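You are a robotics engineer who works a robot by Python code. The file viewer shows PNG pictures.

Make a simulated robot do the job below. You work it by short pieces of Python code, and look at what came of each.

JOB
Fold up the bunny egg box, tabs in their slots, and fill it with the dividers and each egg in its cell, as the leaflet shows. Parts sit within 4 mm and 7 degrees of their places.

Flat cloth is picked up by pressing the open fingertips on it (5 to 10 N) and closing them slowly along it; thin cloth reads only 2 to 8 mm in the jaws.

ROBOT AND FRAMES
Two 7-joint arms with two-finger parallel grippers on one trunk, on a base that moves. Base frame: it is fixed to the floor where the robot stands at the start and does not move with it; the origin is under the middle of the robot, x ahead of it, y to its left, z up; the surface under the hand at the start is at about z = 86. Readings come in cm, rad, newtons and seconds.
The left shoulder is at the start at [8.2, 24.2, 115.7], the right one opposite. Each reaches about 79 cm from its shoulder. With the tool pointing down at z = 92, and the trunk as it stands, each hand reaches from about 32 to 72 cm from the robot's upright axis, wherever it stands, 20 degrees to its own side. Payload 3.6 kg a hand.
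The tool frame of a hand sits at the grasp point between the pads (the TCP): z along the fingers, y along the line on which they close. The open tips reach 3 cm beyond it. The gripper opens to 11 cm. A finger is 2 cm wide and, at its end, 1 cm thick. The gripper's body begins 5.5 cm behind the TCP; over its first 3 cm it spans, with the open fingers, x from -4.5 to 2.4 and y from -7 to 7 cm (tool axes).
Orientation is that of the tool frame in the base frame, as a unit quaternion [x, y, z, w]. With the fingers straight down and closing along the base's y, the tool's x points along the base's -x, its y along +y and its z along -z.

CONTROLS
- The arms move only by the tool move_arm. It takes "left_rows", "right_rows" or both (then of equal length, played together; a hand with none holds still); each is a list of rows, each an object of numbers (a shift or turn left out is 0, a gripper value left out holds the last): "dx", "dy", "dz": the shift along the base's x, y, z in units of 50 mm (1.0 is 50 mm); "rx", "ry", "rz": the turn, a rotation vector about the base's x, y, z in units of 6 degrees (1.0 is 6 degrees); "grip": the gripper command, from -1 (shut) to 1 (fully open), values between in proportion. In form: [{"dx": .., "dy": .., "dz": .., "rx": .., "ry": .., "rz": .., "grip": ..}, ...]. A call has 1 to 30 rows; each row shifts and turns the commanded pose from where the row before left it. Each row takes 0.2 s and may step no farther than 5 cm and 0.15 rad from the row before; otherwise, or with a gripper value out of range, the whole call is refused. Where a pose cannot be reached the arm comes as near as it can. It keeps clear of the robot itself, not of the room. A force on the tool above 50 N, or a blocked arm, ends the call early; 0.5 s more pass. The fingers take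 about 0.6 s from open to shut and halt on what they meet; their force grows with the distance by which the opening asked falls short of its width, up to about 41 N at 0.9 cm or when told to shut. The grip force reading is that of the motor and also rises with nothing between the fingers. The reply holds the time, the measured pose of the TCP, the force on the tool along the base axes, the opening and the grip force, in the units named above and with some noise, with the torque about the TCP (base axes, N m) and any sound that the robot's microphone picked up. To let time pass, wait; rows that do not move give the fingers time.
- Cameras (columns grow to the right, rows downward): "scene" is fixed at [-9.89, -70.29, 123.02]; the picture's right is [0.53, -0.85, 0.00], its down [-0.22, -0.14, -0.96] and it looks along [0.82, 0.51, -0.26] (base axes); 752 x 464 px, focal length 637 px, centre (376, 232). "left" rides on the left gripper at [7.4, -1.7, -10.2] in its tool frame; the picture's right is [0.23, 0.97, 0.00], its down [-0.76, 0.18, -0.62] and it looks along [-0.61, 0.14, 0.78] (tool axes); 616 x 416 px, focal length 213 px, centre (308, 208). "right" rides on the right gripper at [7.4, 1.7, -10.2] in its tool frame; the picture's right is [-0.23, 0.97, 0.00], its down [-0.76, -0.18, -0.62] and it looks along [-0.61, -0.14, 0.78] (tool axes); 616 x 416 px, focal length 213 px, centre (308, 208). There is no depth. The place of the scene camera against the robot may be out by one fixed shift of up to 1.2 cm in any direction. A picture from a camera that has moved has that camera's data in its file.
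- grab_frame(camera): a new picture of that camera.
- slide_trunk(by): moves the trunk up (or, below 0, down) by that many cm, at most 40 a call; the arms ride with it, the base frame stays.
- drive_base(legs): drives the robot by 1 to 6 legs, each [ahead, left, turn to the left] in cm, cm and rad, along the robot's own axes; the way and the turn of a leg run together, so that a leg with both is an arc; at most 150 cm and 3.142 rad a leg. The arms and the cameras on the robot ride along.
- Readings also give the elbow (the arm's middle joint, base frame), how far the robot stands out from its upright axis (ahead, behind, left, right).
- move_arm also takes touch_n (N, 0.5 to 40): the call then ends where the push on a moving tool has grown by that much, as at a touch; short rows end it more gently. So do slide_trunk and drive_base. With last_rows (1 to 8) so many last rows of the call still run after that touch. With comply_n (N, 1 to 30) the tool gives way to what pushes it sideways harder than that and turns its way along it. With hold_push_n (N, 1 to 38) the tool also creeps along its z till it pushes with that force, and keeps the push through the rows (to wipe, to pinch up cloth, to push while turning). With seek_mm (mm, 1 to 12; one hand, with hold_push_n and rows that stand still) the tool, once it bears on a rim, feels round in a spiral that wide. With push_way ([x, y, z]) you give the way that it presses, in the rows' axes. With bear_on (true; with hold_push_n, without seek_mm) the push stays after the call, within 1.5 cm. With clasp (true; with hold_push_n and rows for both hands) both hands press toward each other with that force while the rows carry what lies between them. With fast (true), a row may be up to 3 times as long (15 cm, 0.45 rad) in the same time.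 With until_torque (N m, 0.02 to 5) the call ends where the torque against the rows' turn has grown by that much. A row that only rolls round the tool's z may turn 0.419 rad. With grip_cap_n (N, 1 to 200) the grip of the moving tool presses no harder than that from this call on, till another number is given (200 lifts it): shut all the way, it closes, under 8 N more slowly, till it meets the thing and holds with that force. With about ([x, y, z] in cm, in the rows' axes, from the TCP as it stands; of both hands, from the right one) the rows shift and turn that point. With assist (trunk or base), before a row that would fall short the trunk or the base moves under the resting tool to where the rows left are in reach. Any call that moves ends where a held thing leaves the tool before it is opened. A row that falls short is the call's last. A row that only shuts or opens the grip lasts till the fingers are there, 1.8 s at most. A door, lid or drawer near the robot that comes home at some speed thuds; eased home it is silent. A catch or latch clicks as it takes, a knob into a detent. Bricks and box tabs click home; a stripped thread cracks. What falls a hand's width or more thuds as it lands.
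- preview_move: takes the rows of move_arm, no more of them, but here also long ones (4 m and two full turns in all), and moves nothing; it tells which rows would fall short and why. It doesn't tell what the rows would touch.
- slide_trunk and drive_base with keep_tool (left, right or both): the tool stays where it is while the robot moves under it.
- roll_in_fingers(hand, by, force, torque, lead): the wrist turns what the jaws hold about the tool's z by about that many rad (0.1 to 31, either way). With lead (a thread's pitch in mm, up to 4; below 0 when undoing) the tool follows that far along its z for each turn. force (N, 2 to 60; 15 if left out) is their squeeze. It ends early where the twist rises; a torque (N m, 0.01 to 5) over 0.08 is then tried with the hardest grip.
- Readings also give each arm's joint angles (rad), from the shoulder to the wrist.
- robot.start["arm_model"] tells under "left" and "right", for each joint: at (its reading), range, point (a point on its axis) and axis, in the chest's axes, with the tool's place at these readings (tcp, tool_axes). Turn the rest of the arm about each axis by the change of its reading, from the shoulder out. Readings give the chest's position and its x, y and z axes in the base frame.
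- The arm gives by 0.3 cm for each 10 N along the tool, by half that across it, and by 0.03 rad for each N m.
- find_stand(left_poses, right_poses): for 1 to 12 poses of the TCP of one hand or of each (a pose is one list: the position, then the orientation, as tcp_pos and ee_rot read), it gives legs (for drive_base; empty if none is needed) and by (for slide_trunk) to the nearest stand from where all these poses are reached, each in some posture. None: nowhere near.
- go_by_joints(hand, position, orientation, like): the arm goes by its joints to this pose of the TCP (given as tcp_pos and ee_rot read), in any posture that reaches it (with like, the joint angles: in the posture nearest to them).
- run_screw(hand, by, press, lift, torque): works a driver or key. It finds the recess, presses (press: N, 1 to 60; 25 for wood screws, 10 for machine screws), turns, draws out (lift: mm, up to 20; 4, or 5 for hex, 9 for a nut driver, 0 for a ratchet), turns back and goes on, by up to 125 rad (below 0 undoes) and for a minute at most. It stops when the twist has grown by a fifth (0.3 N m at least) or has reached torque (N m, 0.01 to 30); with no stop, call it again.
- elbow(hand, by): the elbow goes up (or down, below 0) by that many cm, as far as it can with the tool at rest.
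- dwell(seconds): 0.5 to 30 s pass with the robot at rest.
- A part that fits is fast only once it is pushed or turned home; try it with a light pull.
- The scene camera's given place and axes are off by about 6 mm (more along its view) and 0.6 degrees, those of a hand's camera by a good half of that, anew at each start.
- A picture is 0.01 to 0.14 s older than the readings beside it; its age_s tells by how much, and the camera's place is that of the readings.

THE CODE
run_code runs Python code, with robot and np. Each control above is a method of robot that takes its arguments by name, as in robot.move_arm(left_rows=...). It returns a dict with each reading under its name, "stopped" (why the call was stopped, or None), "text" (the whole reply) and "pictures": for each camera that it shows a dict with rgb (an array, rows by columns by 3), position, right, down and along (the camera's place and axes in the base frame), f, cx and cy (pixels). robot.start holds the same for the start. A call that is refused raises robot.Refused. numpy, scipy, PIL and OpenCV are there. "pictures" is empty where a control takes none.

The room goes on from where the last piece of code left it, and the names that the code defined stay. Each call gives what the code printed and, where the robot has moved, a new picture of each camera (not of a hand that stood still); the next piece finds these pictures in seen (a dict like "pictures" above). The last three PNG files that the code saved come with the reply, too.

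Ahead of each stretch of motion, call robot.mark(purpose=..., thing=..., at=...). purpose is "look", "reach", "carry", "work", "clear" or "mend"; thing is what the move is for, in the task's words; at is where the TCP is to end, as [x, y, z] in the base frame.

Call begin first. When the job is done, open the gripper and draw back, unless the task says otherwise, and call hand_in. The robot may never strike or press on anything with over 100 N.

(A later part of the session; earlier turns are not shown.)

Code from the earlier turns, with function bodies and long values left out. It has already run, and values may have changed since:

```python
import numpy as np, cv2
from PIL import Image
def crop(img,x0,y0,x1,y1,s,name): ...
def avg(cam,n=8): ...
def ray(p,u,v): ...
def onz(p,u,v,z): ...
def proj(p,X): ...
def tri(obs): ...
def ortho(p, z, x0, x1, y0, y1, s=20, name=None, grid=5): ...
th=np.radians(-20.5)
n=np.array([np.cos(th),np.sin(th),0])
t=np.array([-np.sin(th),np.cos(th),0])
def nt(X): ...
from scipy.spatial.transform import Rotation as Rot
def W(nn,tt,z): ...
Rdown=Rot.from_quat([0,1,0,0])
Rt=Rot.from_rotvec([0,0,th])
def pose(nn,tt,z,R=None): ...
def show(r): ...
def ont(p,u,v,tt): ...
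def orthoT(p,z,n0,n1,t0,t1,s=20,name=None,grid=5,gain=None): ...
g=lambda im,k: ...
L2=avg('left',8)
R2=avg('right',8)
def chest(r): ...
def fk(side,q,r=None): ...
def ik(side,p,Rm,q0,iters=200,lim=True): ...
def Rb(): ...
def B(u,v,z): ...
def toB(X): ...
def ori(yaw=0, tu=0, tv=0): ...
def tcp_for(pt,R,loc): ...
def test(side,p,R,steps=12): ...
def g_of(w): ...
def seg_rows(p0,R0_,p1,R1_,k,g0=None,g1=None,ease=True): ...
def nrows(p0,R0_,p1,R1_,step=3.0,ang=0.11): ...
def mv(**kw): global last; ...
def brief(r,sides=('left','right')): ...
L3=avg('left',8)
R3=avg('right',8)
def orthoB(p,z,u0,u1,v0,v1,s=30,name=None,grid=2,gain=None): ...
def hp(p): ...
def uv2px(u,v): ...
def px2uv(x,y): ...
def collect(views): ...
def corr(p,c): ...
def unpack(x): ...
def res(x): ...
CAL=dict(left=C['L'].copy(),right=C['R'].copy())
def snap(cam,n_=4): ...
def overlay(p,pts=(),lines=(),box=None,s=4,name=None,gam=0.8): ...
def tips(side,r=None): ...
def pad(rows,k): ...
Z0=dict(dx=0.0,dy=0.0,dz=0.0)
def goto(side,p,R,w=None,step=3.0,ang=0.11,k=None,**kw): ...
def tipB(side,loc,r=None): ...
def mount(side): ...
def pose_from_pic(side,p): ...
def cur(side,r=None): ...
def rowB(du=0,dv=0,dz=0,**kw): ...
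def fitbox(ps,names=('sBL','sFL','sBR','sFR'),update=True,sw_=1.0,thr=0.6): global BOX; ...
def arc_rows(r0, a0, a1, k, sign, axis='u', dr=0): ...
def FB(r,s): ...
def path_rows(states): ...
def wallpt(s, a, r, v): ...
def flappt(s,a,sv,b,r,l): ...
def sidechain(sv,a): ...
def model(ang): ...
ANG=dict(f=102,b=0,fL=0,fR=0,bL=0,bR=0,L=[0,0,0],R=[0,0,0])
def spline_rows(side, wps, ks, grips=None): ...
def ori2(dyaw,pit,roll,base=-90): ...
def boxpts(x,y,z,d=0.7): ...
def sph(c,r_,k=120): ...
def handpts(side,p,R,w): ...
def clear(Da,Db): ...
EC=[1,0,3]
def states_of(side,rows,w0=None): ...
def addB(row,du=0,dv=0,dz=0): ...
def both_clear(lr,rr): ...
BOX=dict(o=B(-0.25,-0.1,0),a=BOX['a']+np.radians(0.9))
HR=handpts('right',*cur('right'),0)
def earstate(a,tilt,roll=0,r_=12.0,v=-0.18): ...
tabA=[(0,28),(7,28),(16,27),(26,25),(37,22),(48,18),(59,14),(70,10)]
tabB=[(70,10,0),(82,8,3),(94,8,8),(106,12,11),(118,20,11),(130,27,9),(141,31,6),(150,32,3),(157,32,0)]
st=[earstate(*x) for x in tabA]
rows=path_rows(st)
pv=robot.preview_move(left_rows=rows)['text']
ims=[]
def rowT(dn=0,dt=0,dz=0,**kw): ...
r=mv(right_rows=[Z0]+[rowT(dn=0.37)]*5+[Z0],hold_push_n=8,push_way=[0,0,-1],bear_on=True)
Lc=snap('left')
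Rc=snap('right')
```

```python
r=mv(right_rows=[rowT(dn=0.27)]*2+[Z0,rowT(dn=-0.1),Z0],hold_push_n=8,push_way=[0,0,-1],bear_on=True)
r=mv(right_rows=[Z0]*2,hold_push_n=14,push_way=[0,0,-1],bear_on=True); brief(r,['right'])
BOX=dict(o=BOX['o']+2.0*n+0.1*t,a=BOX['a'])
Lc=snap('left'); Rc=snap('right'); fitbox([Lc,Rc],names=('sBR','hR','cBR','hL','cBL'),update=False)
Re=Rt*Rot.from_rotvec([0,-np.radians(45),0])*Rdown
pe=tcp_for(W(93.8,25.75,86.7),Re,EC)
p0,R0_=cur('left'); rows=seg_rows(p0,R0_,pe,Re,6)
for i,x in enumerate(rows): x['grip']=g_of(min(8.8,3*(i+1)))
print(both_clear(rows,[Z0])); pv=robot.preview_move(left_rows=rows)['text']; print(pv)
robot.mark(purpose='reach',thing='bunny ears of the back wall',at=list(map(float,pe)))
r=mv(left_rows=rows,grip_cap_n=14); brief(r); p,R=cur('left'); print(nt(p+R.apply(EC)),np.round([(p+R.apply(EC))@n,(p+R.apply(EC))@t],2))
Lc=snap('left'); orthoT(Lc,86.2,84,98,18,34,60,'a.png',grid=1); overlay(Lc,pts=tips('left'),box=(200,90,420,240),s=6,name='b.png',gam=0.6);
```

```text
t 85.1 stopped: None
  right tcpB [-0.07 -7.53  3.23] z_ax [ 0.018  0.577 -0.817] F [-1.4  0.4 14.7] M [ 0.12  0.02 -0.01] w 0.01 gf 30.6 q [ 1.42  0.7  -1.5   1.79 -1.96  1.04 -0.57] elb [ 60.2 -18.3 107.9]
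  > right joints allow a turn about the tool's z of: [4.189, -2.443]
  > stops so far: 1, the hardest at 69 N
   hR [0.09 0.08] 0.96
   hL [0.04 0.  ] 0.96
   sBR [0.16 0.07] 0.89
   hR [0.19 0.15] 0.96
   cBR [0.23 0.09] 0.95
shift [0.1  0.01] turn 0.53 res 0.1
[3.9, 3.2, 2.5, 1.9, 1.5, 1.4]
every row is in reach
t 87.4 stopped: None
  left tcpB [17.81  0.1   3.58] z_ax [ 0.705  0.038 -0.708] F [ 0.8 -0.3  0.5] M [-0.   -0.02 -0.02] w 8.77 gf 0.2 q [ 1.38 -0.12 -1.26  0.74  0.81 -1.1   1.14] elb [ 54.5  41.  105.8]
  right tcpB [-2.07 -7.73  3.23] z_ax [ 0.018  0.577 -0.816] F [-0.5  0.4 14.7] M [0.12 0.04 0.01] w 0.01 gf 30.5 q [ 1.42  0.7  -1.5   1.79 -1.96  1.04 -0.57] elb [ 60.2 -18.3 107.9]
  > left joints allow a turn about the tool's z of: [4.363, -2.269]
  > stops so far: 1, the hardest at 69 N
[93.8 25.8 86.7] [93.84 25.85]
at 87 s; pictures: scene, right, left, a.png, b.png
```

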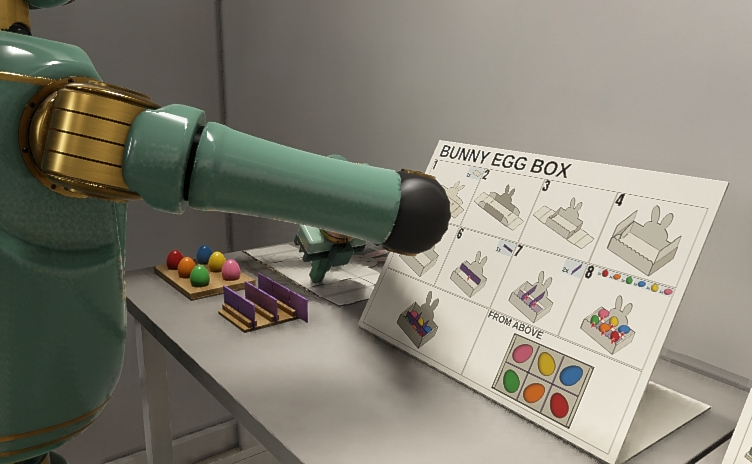

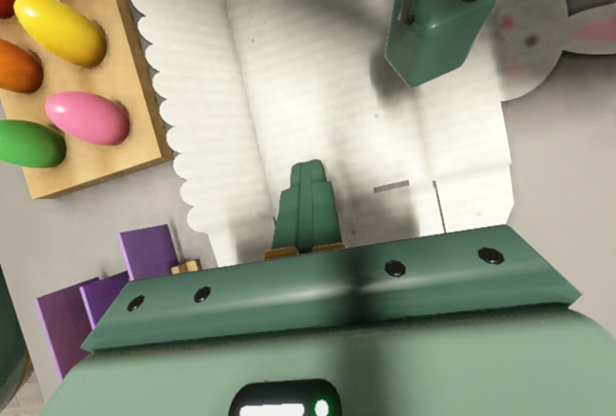

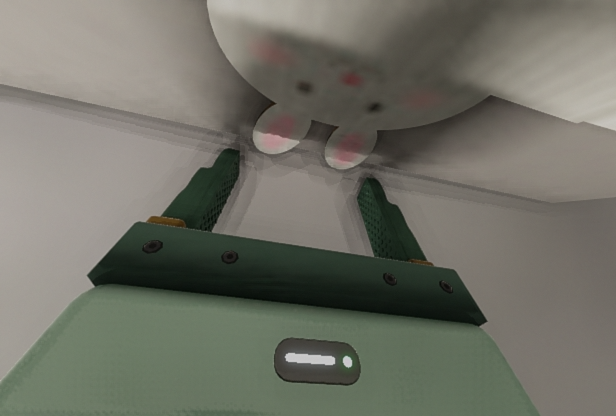

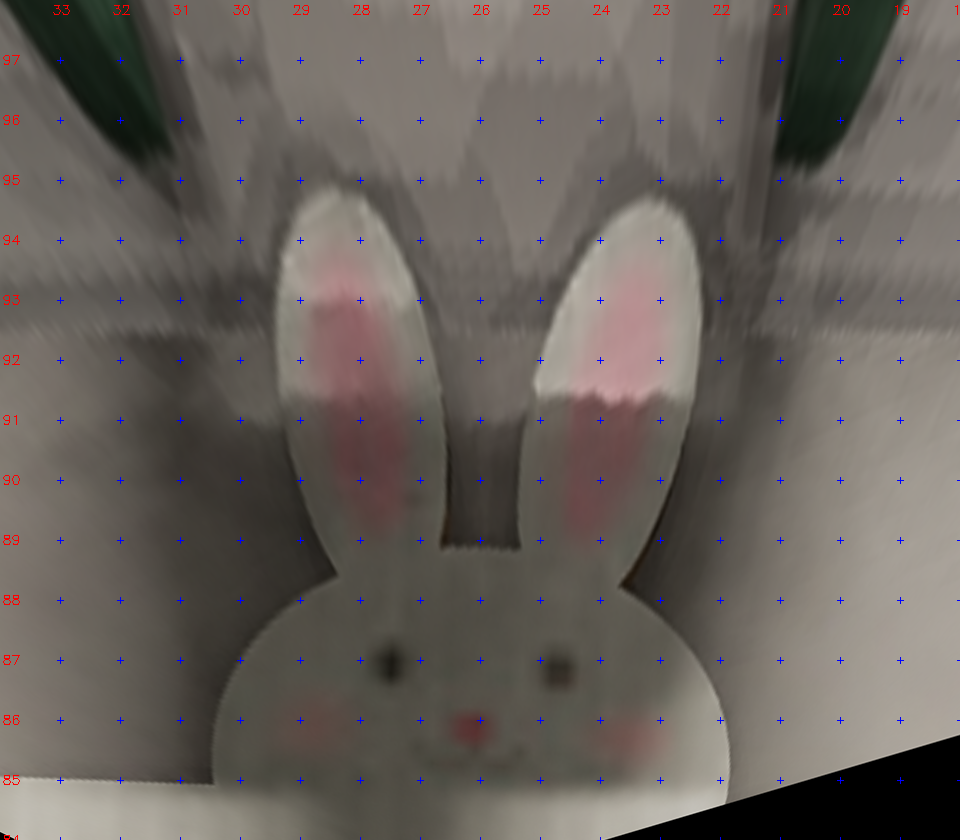

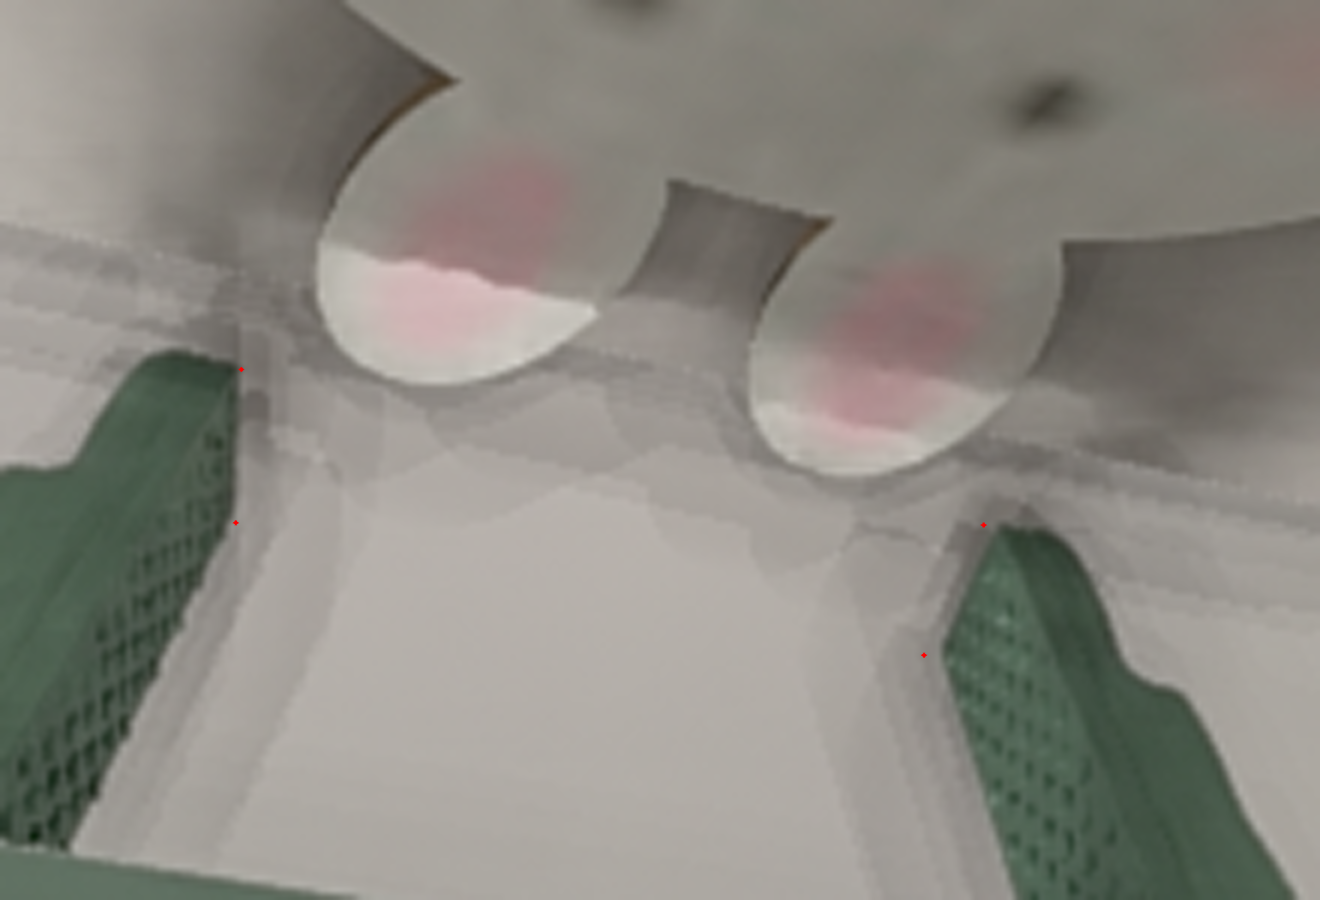

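```python
r=mv(left_rows=[rowT(dt=-0.1,dz=-0.4)]+[rowT(dz=-0.12)]*8,touch_n=3); brief(r); p,R=cur('left'); print(np.round([(p+R.apply(EC))@n,(p+R.apply(EC))@t,(p+R.apply(EC))[2]-86],2))
Lc=snap('left'); overlay(Lc,pts=tips('left'),box=(200,110,420,240),s=6,name='b.png',gam=0.6);
```

```text
t 89.3 stopped: stopped in row 7 (left hand): the force on the tool changed by as much as was asked; the commanded pose now lies on the row's line, as far along as the tool got
  left tcpB [17.88  0.06  2.75] z_ax [ 0.705  0.038 -0.708] F [-0.2  0.1 -0.1] M [0. 0. 0.] w 8.77 gf 0.1 q [ 1.37 -0.13 -1.27  0.71  0.8  -1.07  1.13] elb [ 54.3  40.8 105.7]
  right tcpB [-2.06 -7.73  3.23] z_ax [ 0.018  0.577 -0.816] F [-1.3  0.2 14.1] M [0.09 0.05 0.01] w 0.01 gf 30.6 q [ 1.42  0.7  -1.5   1.79 -1.96  1.04 -0.57] elb [ 60.2 -18.3 107.9]
  > left joints allow a turn about the tool's z of: [4.363, -2.269]
  > stops so far: 1, the hardest at 69 N
  > stopped in row 7 (left hand): the force on the tool changed by as much as was asked; the commanded pose now lies on the row's line, as far along as the tool got
[ 9.392e+01  2.581e+01 -8.000e-02]
at 89 s; pictures: scene, left, b.png
```

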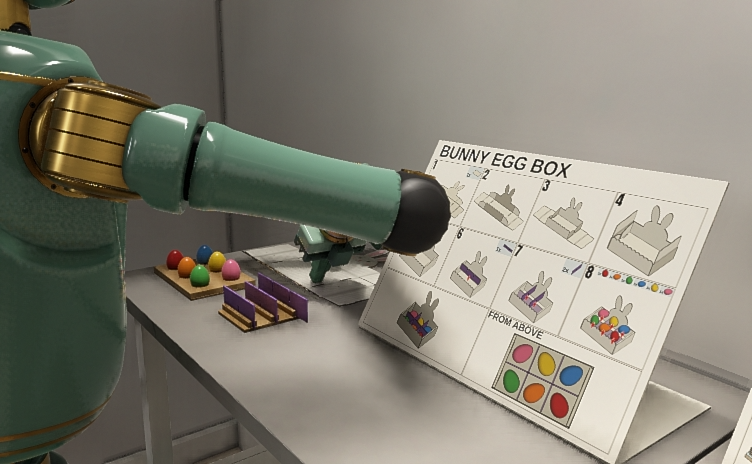

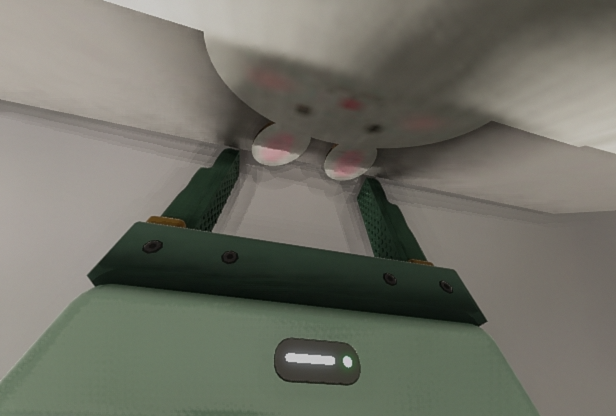

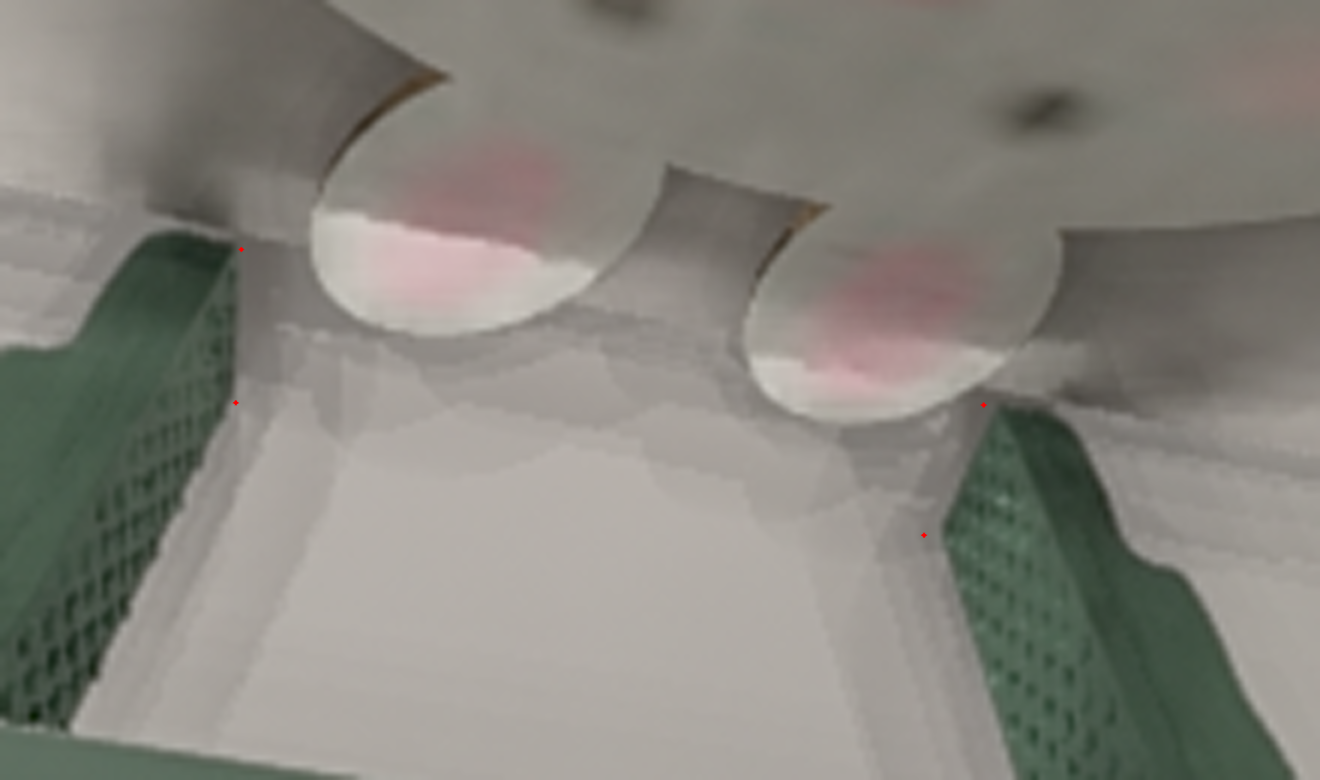

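```python
def FT(r,s): F=np.array(r[s+'_contact_force']); return np.round([F@n,F@t,F[2]],1)
r=mv(left_rows=[rowT(dz=-0.1)]*2+[Z0]*2,touch_n=8); p,R=cur('left'); print(r['stopped'],FT(r,'left'),r['left_moment'],np.round([(p+R.apply(EC))@n,(p+R.apply(EC))@t,(p+R.apply(EC))[2]-86],2).tolist())
Lc=snap('left'); overlay(Lc,pts=tips('left'),box=(200,110,420,240),s=6,name='b.png',gam=0.6);
```

```text
None [-0.7  1.   0.1] [-0.01, -0.03, 0.03] [93.92, 25.8, -0.27]
at 90 s; pictures: scene, b.png
```

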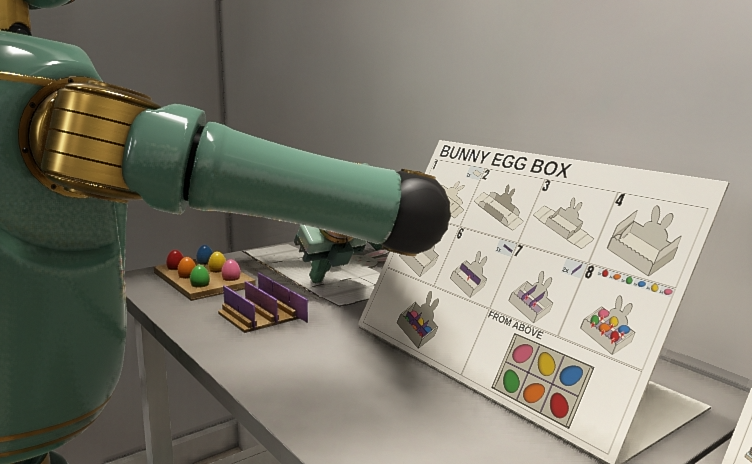

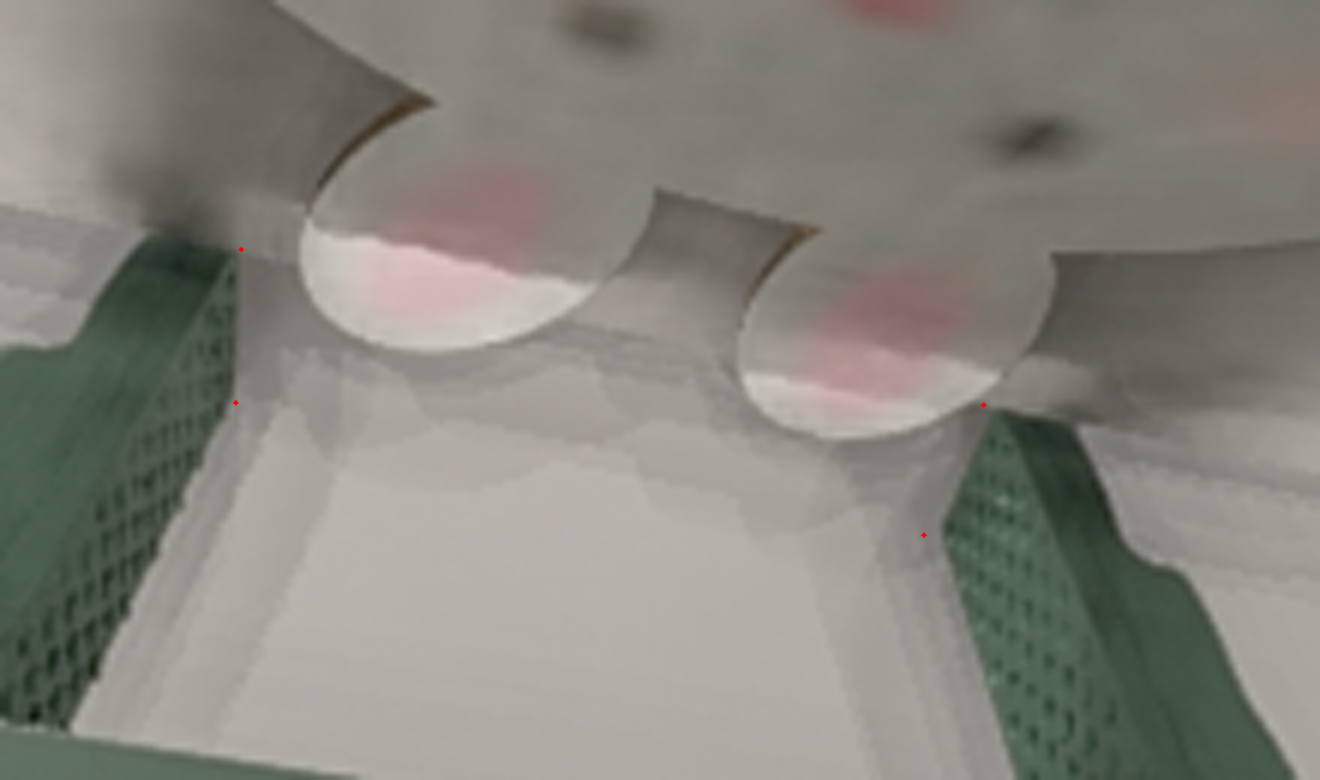

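```python
r=mv(left_rows=[rowT(dz=-0.1,dt=0.03)]*2+[Z0]*2,touch_n=6); p,R=cur('left'); print(r['stopped'],FT(r,'left'),np.round([(p+R.apply(EC))@n,(p+R.apply(EC))@t,(p+R.apply(EC))[2]-86],2).tolist())
r=mv(left_rows=[dict(Z0,grip=-1),Z0,Z0,Z0],grip_cap_n=12); brief(r); print(tipB('left',EC))
Lc=snap('left'); overlay(Lc,pts=tips('left'),box=(200,110,420,240),s=6,name='b.png',gam=0.6);
```

```text
None [1.7 1.5 1.2] [93.88, 25.75, -0.32]
t 93.4 stopped: None
  left tcpB [17.83  0.04  2.47] z_ax [ 0.71   0.036 -0.704] F [1.3 0.2 2.2] M [ 0.02 -0.05  0.02] w 6.93 gf 10.1 q [ 1.36 -0.13 -1.27  0.71  0.78 -1.06  1.14] elb [ 54.2  40.7 105.3]
  right tcpB [-2.05 -7.72  3.23] z_ax [ 0.019  0.577 -0.816] F [-0.5  0.1 13.7] M [0.1  0.07 0.06] w 0.01 gf 30.6 q [ 1.42  0.7  -1.5   1.79 -1.96  1.04 -0.57] elb [ 60.2 -18.3 107.9]
  > left joints allow a turn about the tool's z of: [4.363, -2.269]
  > stops so far: 1, the hardest at 69 N
[19.26  0.12 -0.35]
at 93 s; pictures: scene, left, b.png
```

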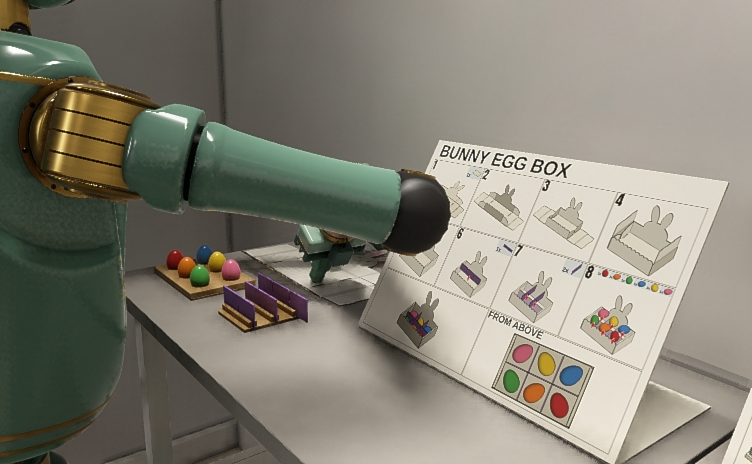

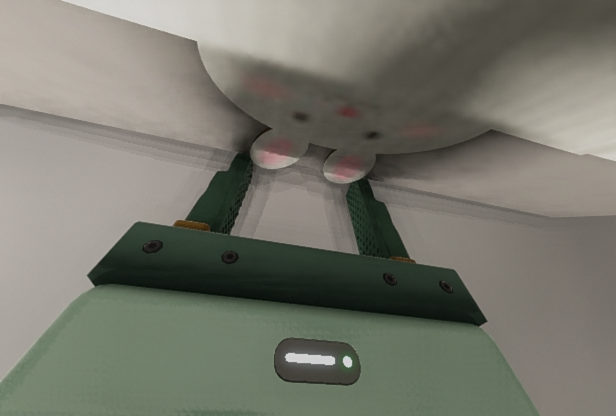

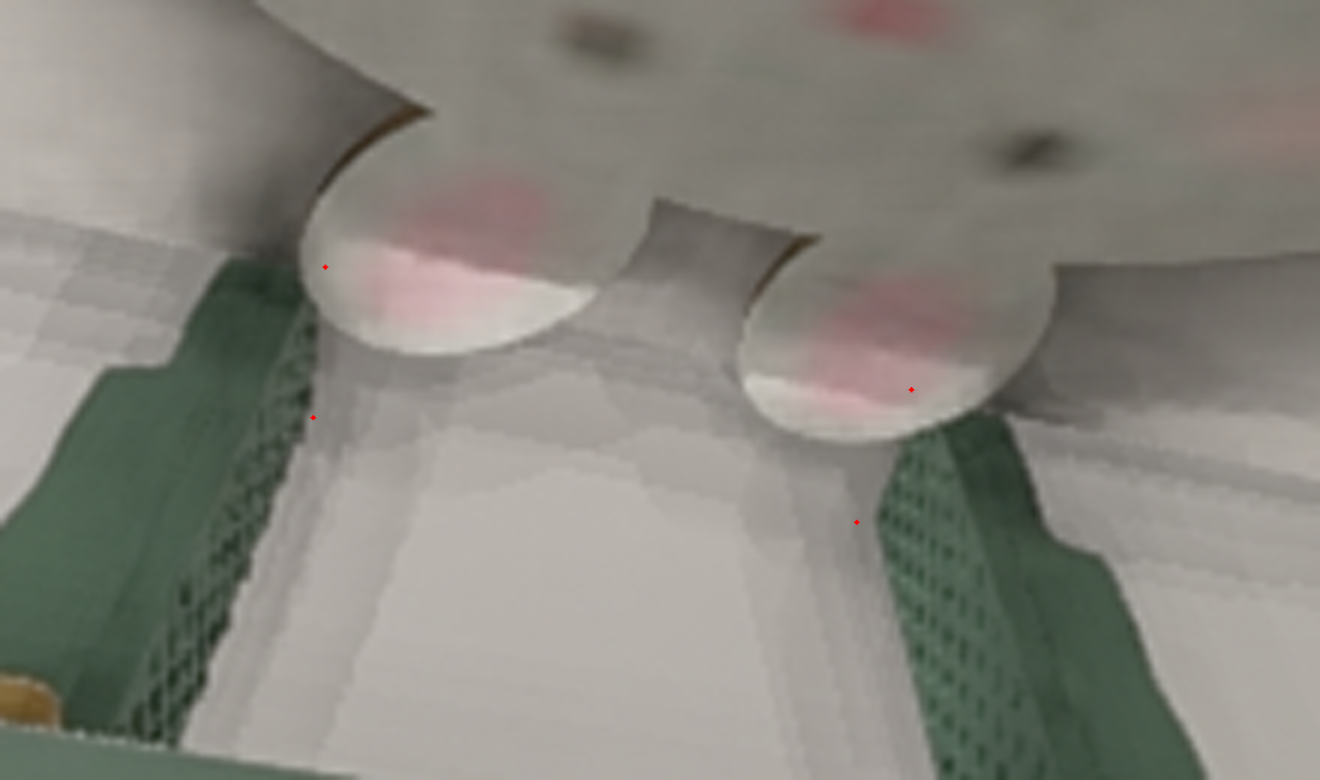

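```python
BOX=dict(o=B(0.1,0.0,0),a=BOX['a']+np.radians(0.4))
EP=[0.94,0,2.43]; p,R=cur('left'); c0=toB(p+R.apply(EP)); print(c0)
dy0=np.degrees(th-BOX['a'])
def earstate(a,tilt,roll=0,dr=0):
    R=ori(dy0*max(0,1-a/40),0,0); R=Rb()*Rot.from_rotvec([0,0,np.radians(dy0*max(0,1-a/40))])*Rot.from_rotvec([-np.radians(roll),0,0])*Rot.from_rotvec([0,-np.radians(tilt),0])*Rdown
    return (tcp_for(B(*wallpt(1,a,c0[0]-5.35+dr,c0[1])),R,EP),R)
HR=handpts('right',*cur('right'),0)
tabA=[(0,45,0,0),(6,45,0,-.02),(14,44,0,-.05),(24,41,2,-.08),(34,35,3,-.1),(44,28,3,-.12),(54,21,3,-.15),(64,15,3,-.18),(75,10,3,-.2)]
tabB=[(75,10,3,-.2),(86,8,6,-.25),(97,9,10,-.3),(108,14,13,-.35),(119,21,13,-.4),(130,27,11,-.4),(141,31,7,-.4),(150,32,3,-.4),(157,32,0,-.4)]
st=[earstate(*x) for x in tabA]; rows=path_rows(st); addB(rows[0],dz=0.08)
print([clear(handpts('left',*earstate(*x),7.0),HR)[0] for x in tabA+tabB])
print(robot.preview_move(left_rows=rows+path_rows([earstate(*x) for x in tabB]))['text'])
pv=robot.preview_move(left_rows=rows)['text']; print(pv)
if pv.startswith('every'):
    robot.mark(purpose='work',thing='fold up the back wall',at=list(map(float,st[-1][0])))
    r=mv(left_rows=rows+[Z0]*2); brief(r); print(tipB('left',EP))
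    Lc=snap('left'); overlay(Lc,tips('left'),box=(180,40,440,250),s=4.5,name='a.png',gam=0.6);
```

```text
[18.7934849  -0.02710108  0.09360625]
[1.5, 1.5, 1.9, 3.6, 3.2, 2.8, 3.6, 5.0, 5.3, 5.3, 4.2, 2.4, 1.1, 1.2, 2.4, 2.6, 3.3, 2.8]
every row is in reach
every row is in reach
t 95.5 stopped: None
  left tcpB [ 9.18  0.24 15.51] z_ax [ 0.177 -0.048 -0.983] F [1.7 2.4 0. ] M [ 0.09 -0.04 -0.25] w 6.94 gf 9.9 q [ 1.6  -0.14 -0.95  0.76  1.65 -2.1   1.26] elb [ 56.1  41.4 112.8]
  right tcpB [-2.26 -7.73  3.24] z_ax [ 0.021  0.576 -0.817] F [-1.2 -0.4 14.8] M [0.09 0.06 0.03] w 0.01 gf 30.2 q [ 1.42  0.7  -1.5   1.8  -1.96  1.05 -0.57] elb [ 60.2 -18.3 107.9]
  > left joints allow a turn about the tool's z of: [4.189, -1.745]
  > stops so far: 1, the hardest at 69 N
[ 8.69  0.13 12.95]
at 96 s; pictures: scene, left, a.png
```

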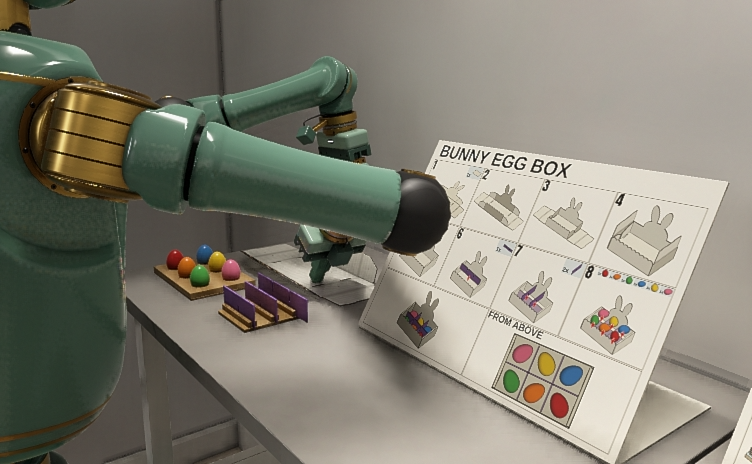

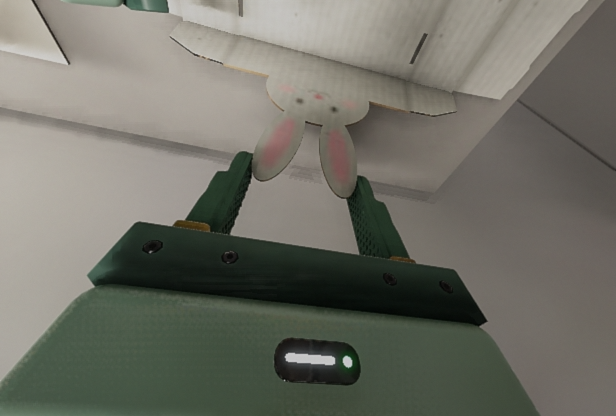

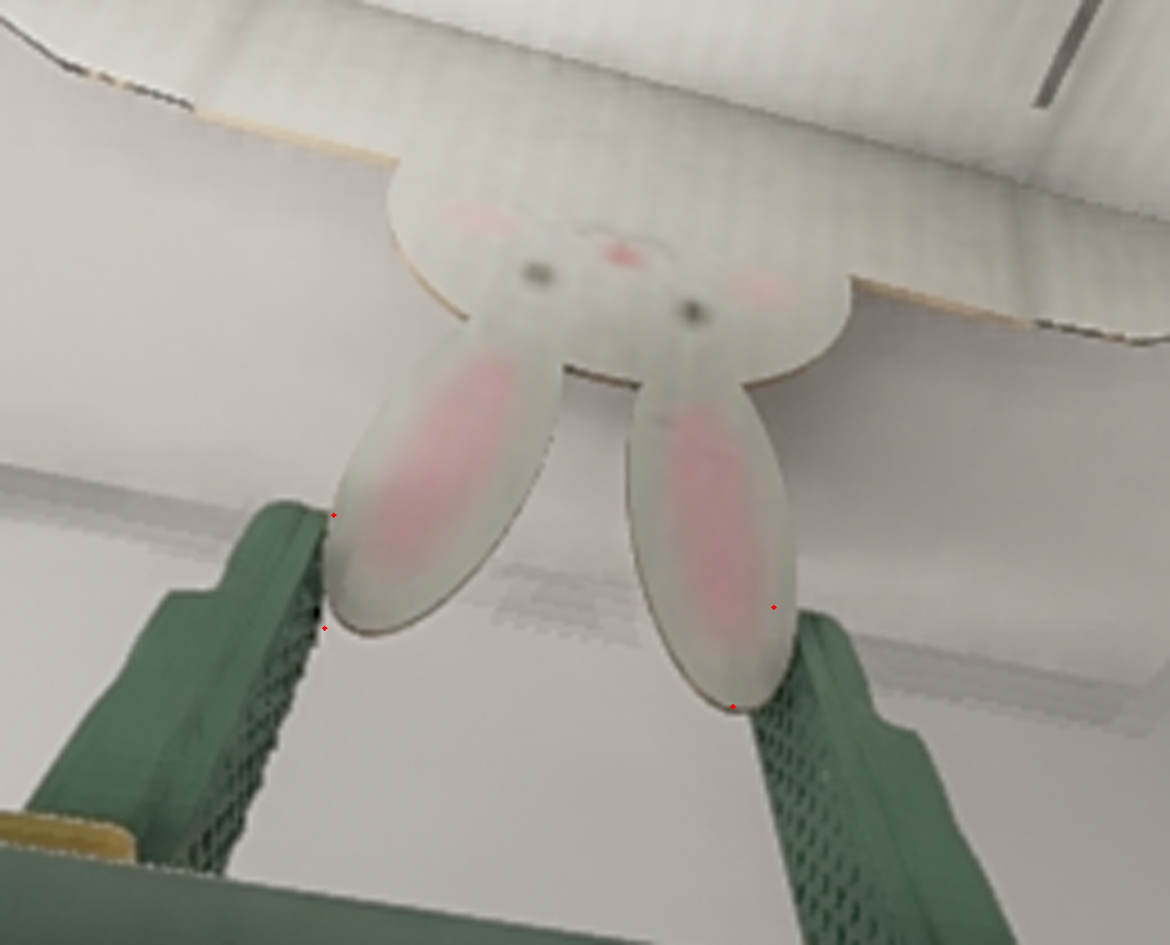

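```python
tabB=[(75,10,3,-.2),(86,8,6,-.25),(97,9,10,-.3),(108,14,13,-.35),(119,21,13,-.4),(130,27,11,-.4),(141,31,7,-.4),(151,32,3,-.4),(160,32,0,-.4)]
st=[earstate(*x) for x in tabB]; rows=path_rows(st); rows[0]['rz']+=-0.4/6
robot.mark(purpose='work',thing='fold up the back wall',at=list(map(float,st[-1][0])))
r=mv(left_rows=rows+[Z0]*6); brief(r); print(tipB('left',EP))
Rc=snap('right'); ANG['b']=160; overlay(Rc,lines=model(ANG),box=(60,0,616,280),s=2.4,name='b.png',gam=0.9);
```

```text
t 96.8 stopped: stopped in row 4 (left hand): the held thing left the tool; the commanded pose is now the measured one
  left tcpB [ 2.74  0.43 15.39] z_ax [ 0.213 -0.189 -0.958] F [ 1.1 -0.7  0.3] M [-0.01 -0.02 -0.01] w 5.86 gf 0.0 q [ 1.43  0.11 -0.94  1.36  1.84 -2.2   1.59] elb [ 54.4  48.9 107.7]
  right tcpB [-2.27 -7.73  3.23] z_ax [ 0.022  0.577 -0.816] F [ 0.6 -2.4 12.9] M [ 0.06 -0.02  0.02] w 0.01 gf 30.8 q [ 1.42  0.7  -1.5   1.8  -1.96  1.04 -0.57] elb [ 60.  -18.6 107.5]
  > left joints allow a turn about the tool's z of: [4.712, -1.571]
  > stops so far: 1, the hardest at 69 N
  > stopped in row 4 (left hand): the held thing left the tool; the commanded pose is now the measured one
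[ 2.39 -0.1  13.02]
at 98 s; pictures: scene, left, b.png
```

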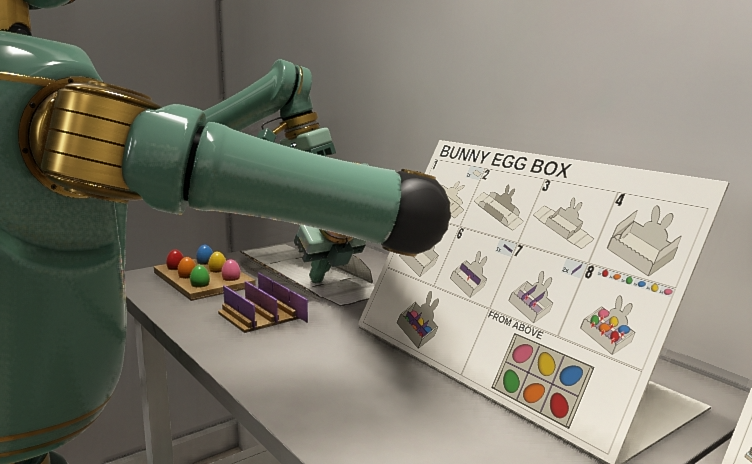

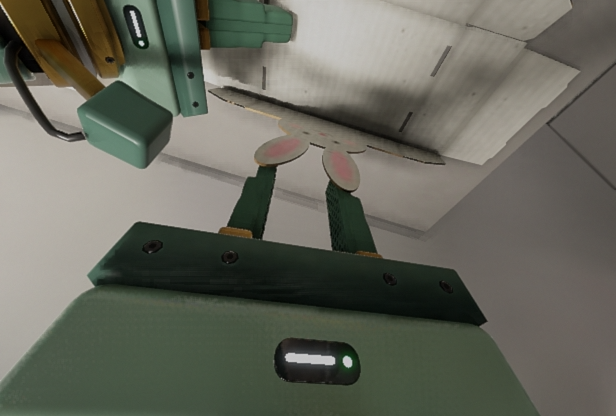

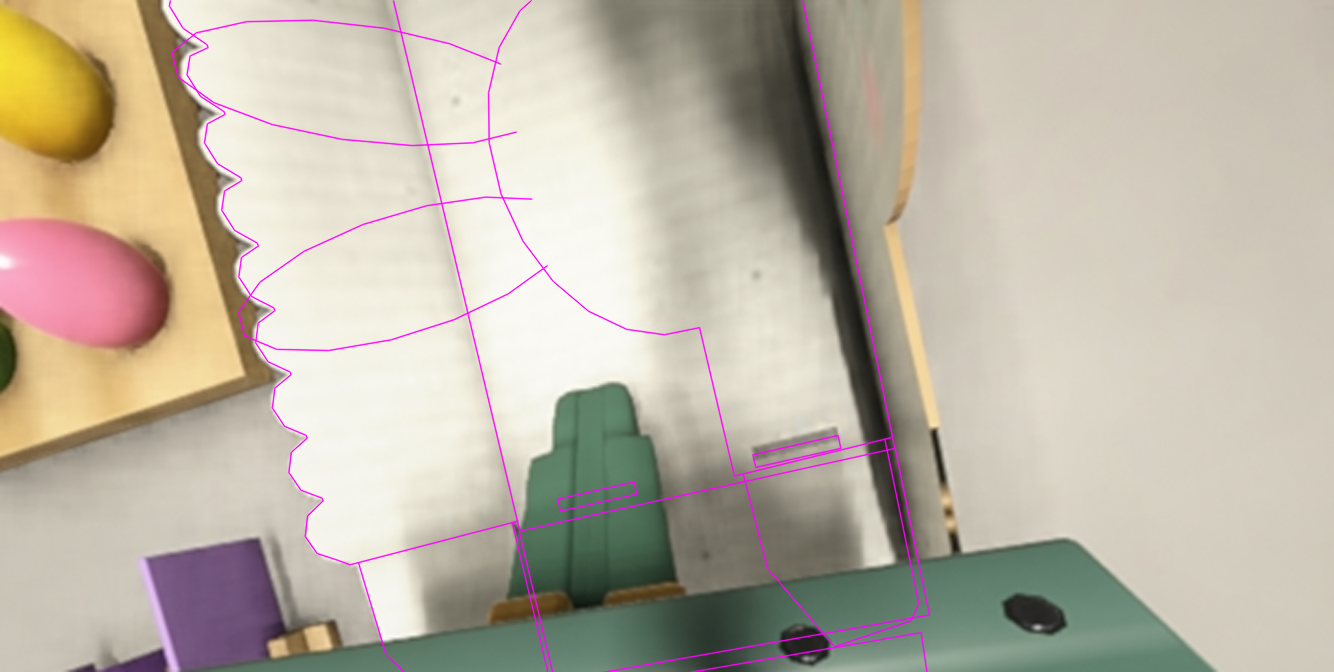

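```python
r=robot.grab_frame(camera='left'); Lc=corr(r['pictures']['left'],CAL['left']); Rc=snap('right',1)
ls=[]
for a in (50,70,107):
    ANG['b']=a; m=model(ANG); ls+=[m[6],m[7],m[12]]
overlay(Lc,lines=ls,box=(150,40,480,280),s=4,name='a.png',gam=0.7); overlay(Rc,lines=ls,box=(300,0,616,280),s=3,name='b.png',gam=0.9); print(r['text'])
```

```text
taken
at 100 s; pictures: a.png, b.png
```

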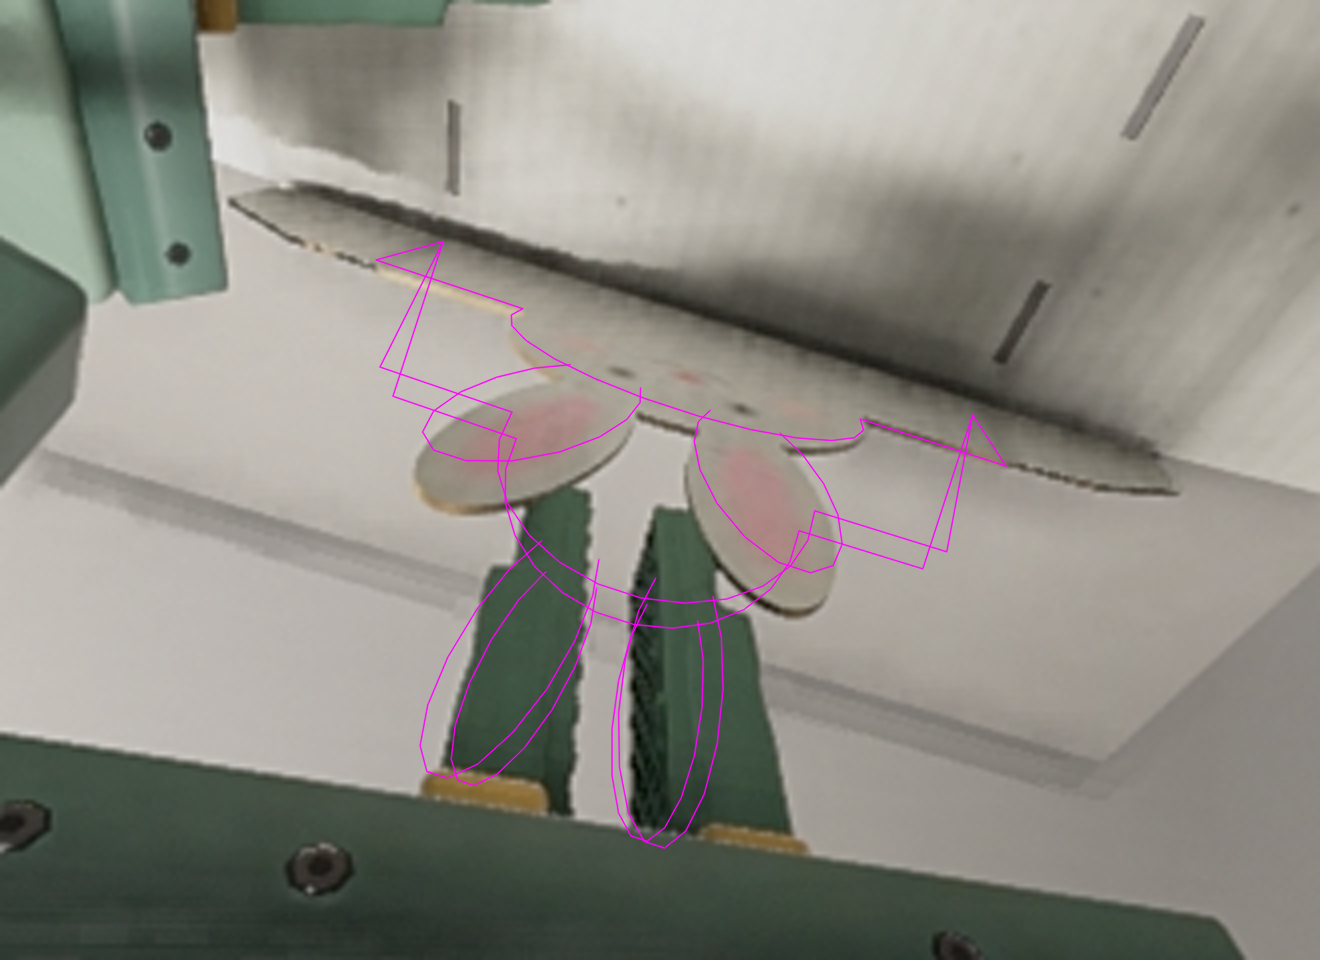

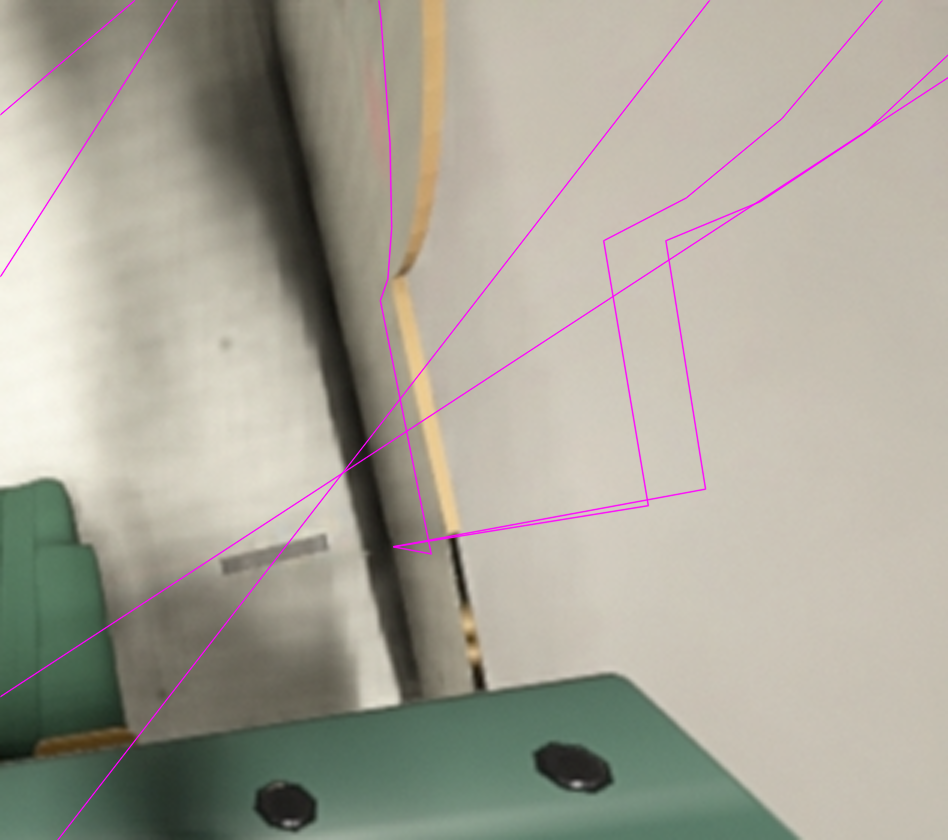

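```python
robot.mark(purpose='work',thing='fold up the back wall',at=list(map(float,cur('left')[0])))
r=mv(left_rows=[dict(Z0,grip=g_of(3.8))],grip_cap_n=200); brief(r)
Lc=snap('left',2)
ls=[]
for a in (50,70,104):
    ANG['b']=a; m=model(ANG); ls+=[m[6],m[7],m[11]]
overlay(Lc,lines=ls,box=(150,40,480,280),s=4,name='a.png',gam=0.7);
```

```text
t 100.7 stopped: None
  left tcpB [ 2.68  0.33 15.48] z_ax [ 0.213 -0.192 -0.958] F [ 1.3 -0.8 -0.9] M [ 0.01 -0.03 -0.01] w 3.85 gf 0.1 q [ 1.43  0.12 -0.94  1.37  1.84 -2.19  1.59] elb [ 54.5  48.9 107.6]
  right tcpB [-2.26 -7.73  3.23] z_ax [ 0.022  0.577 -0.817] F [-1.3 -0.7 14.2] M [0.09 0.03 0.  ] w 0.01 gf 30.7 q [ 1.42  0.7  -1.5   1.8  -1.96  1.05 -0.57] elb [ 59.8 -18.4 107.9]
  > left joints allow a turn about the tool's z of: [4.712, -1.571]
  > stops so far: 1, the hardest at 69 N
at 101 s; pictures: scene, a.png
```

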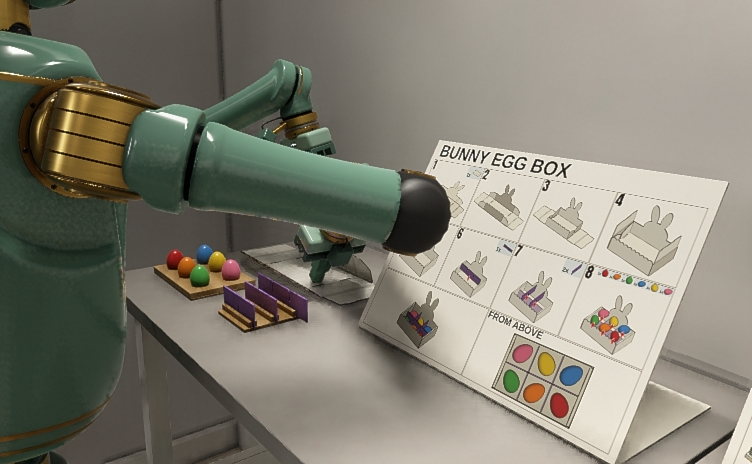

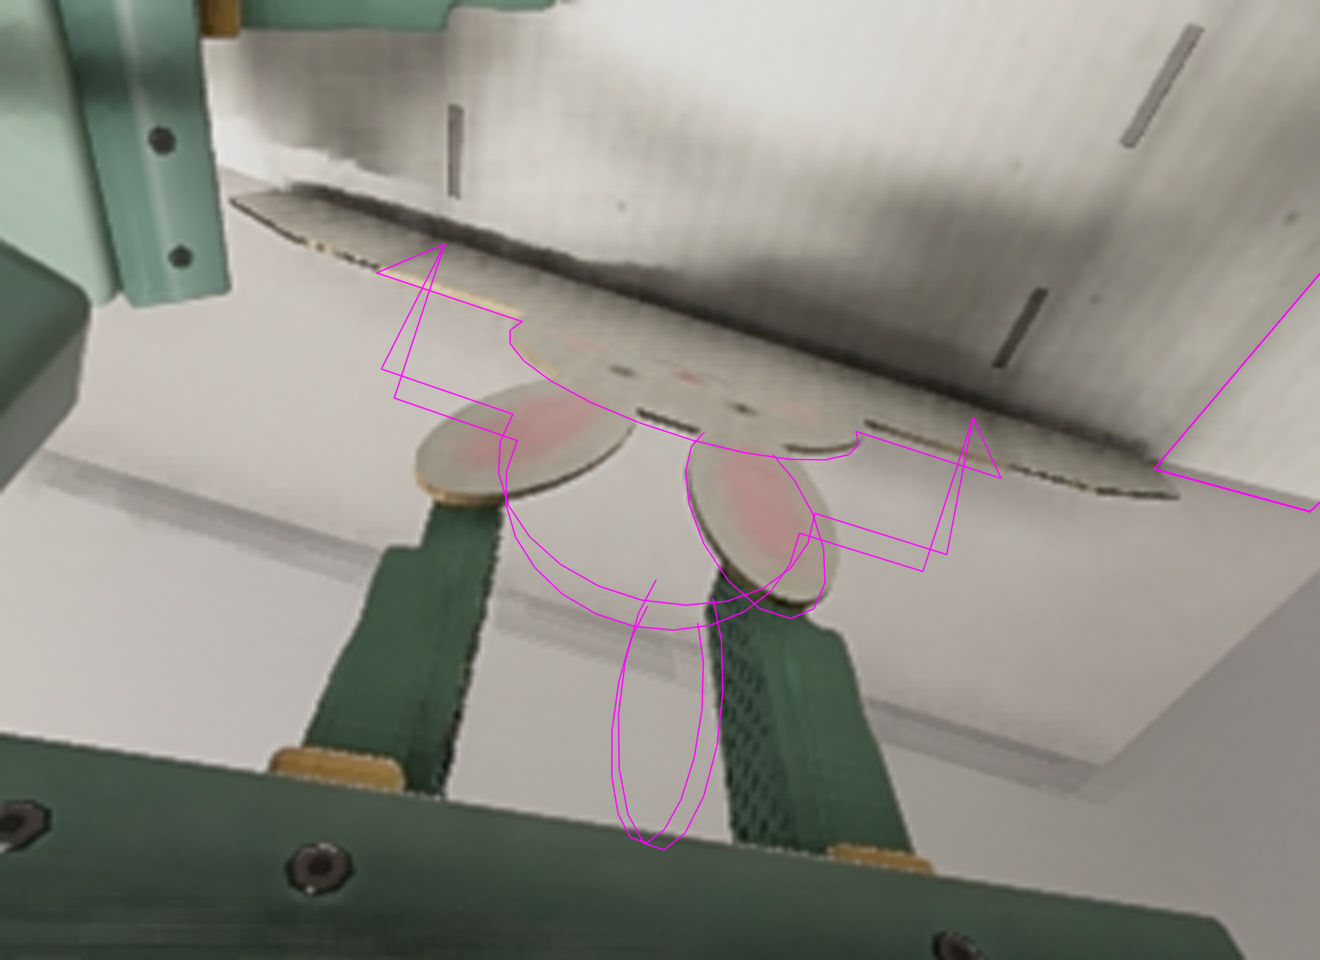

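```python
p,R=cur('left'); c=toB(p+R.apply(EC)); print(c,np.degrees(np.arctan2(c[2]-.1,c[0]-5.35)),np.hypot(c[2]-.1,c[0]-5.35))
def pushstate(a,tilt,roll,r_):
    R=ori(0,-tilt,roll); return (tcp_for(B(*wallpt(1,a,r_,0.0)),R,EC),R)
tabC=[(113,15,10,12.4),(124,21,8,12.3),(135,26,5,12.2),(145,29,2,12.2),(153,30,0,12.2),(159,30,0,12.2)]
st=[(p,R)]+[pushstate(*x) for x in tabC]; rows=path_rows(st)
print(both_clear(rows,[Z0])); pv=robot.preview_move(left_rows=rows)['text']; print(pv)
if pv.startswith('every'):
    robot.mark(purpose='work',thing='fold up the back wall',at=list(map(float,st[-1][0])))
    r=mv(left_rows=rows+[Z0]*6); brief(r); print(tipB('left',EC))
    Rc=snap('right'); ANG['b']=160; overlay(Rc,lines=model(ANG)[:9],box=(60,0,616,280),s=2.4,name='b.png',gam=0.9);
```

```text
[ 2.34111595 -0.26438319 12.3889598 ] 103.75789466566938 12.65195305487812
[2.6, 2.0, 1.4, 1.8, 2.9, 3.0]
every row is in reach
t 103.3 stopped: None
  left tcpB [-6.66 -0.03  7.68] z_ax [ 0.501  0.002 -0.865] F [ 0.7 -0.1  1.7] M [-0.04 -0.04  0.04] w 3.85 gf 0.0 q [ 1.18  0.28 -1.18  2.    1.41 -2.23  1.95] elb [ 50.1  53.5 100.3]
  right tcpB [-2.26 -7.73  3.23] z_ax [ 0.022  0.577 -0.816] F [-1.  -0.7 13.9] M [0.13 0.03 0.  ] w 0.01 gf 30.3 q [ 1.42  0.7  -1.5   1.79 -1.96  1.04 -0.57] elb [ 59.8 -18.4 107.9]
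  > left joints allow a turn about the tool's z of: [5.061, -1.571]
  > stops so far: 1, the hardest at 69 N
[-6.02 -0.02  4.58]
at 103 s; pictures: scene, left, b.png
```

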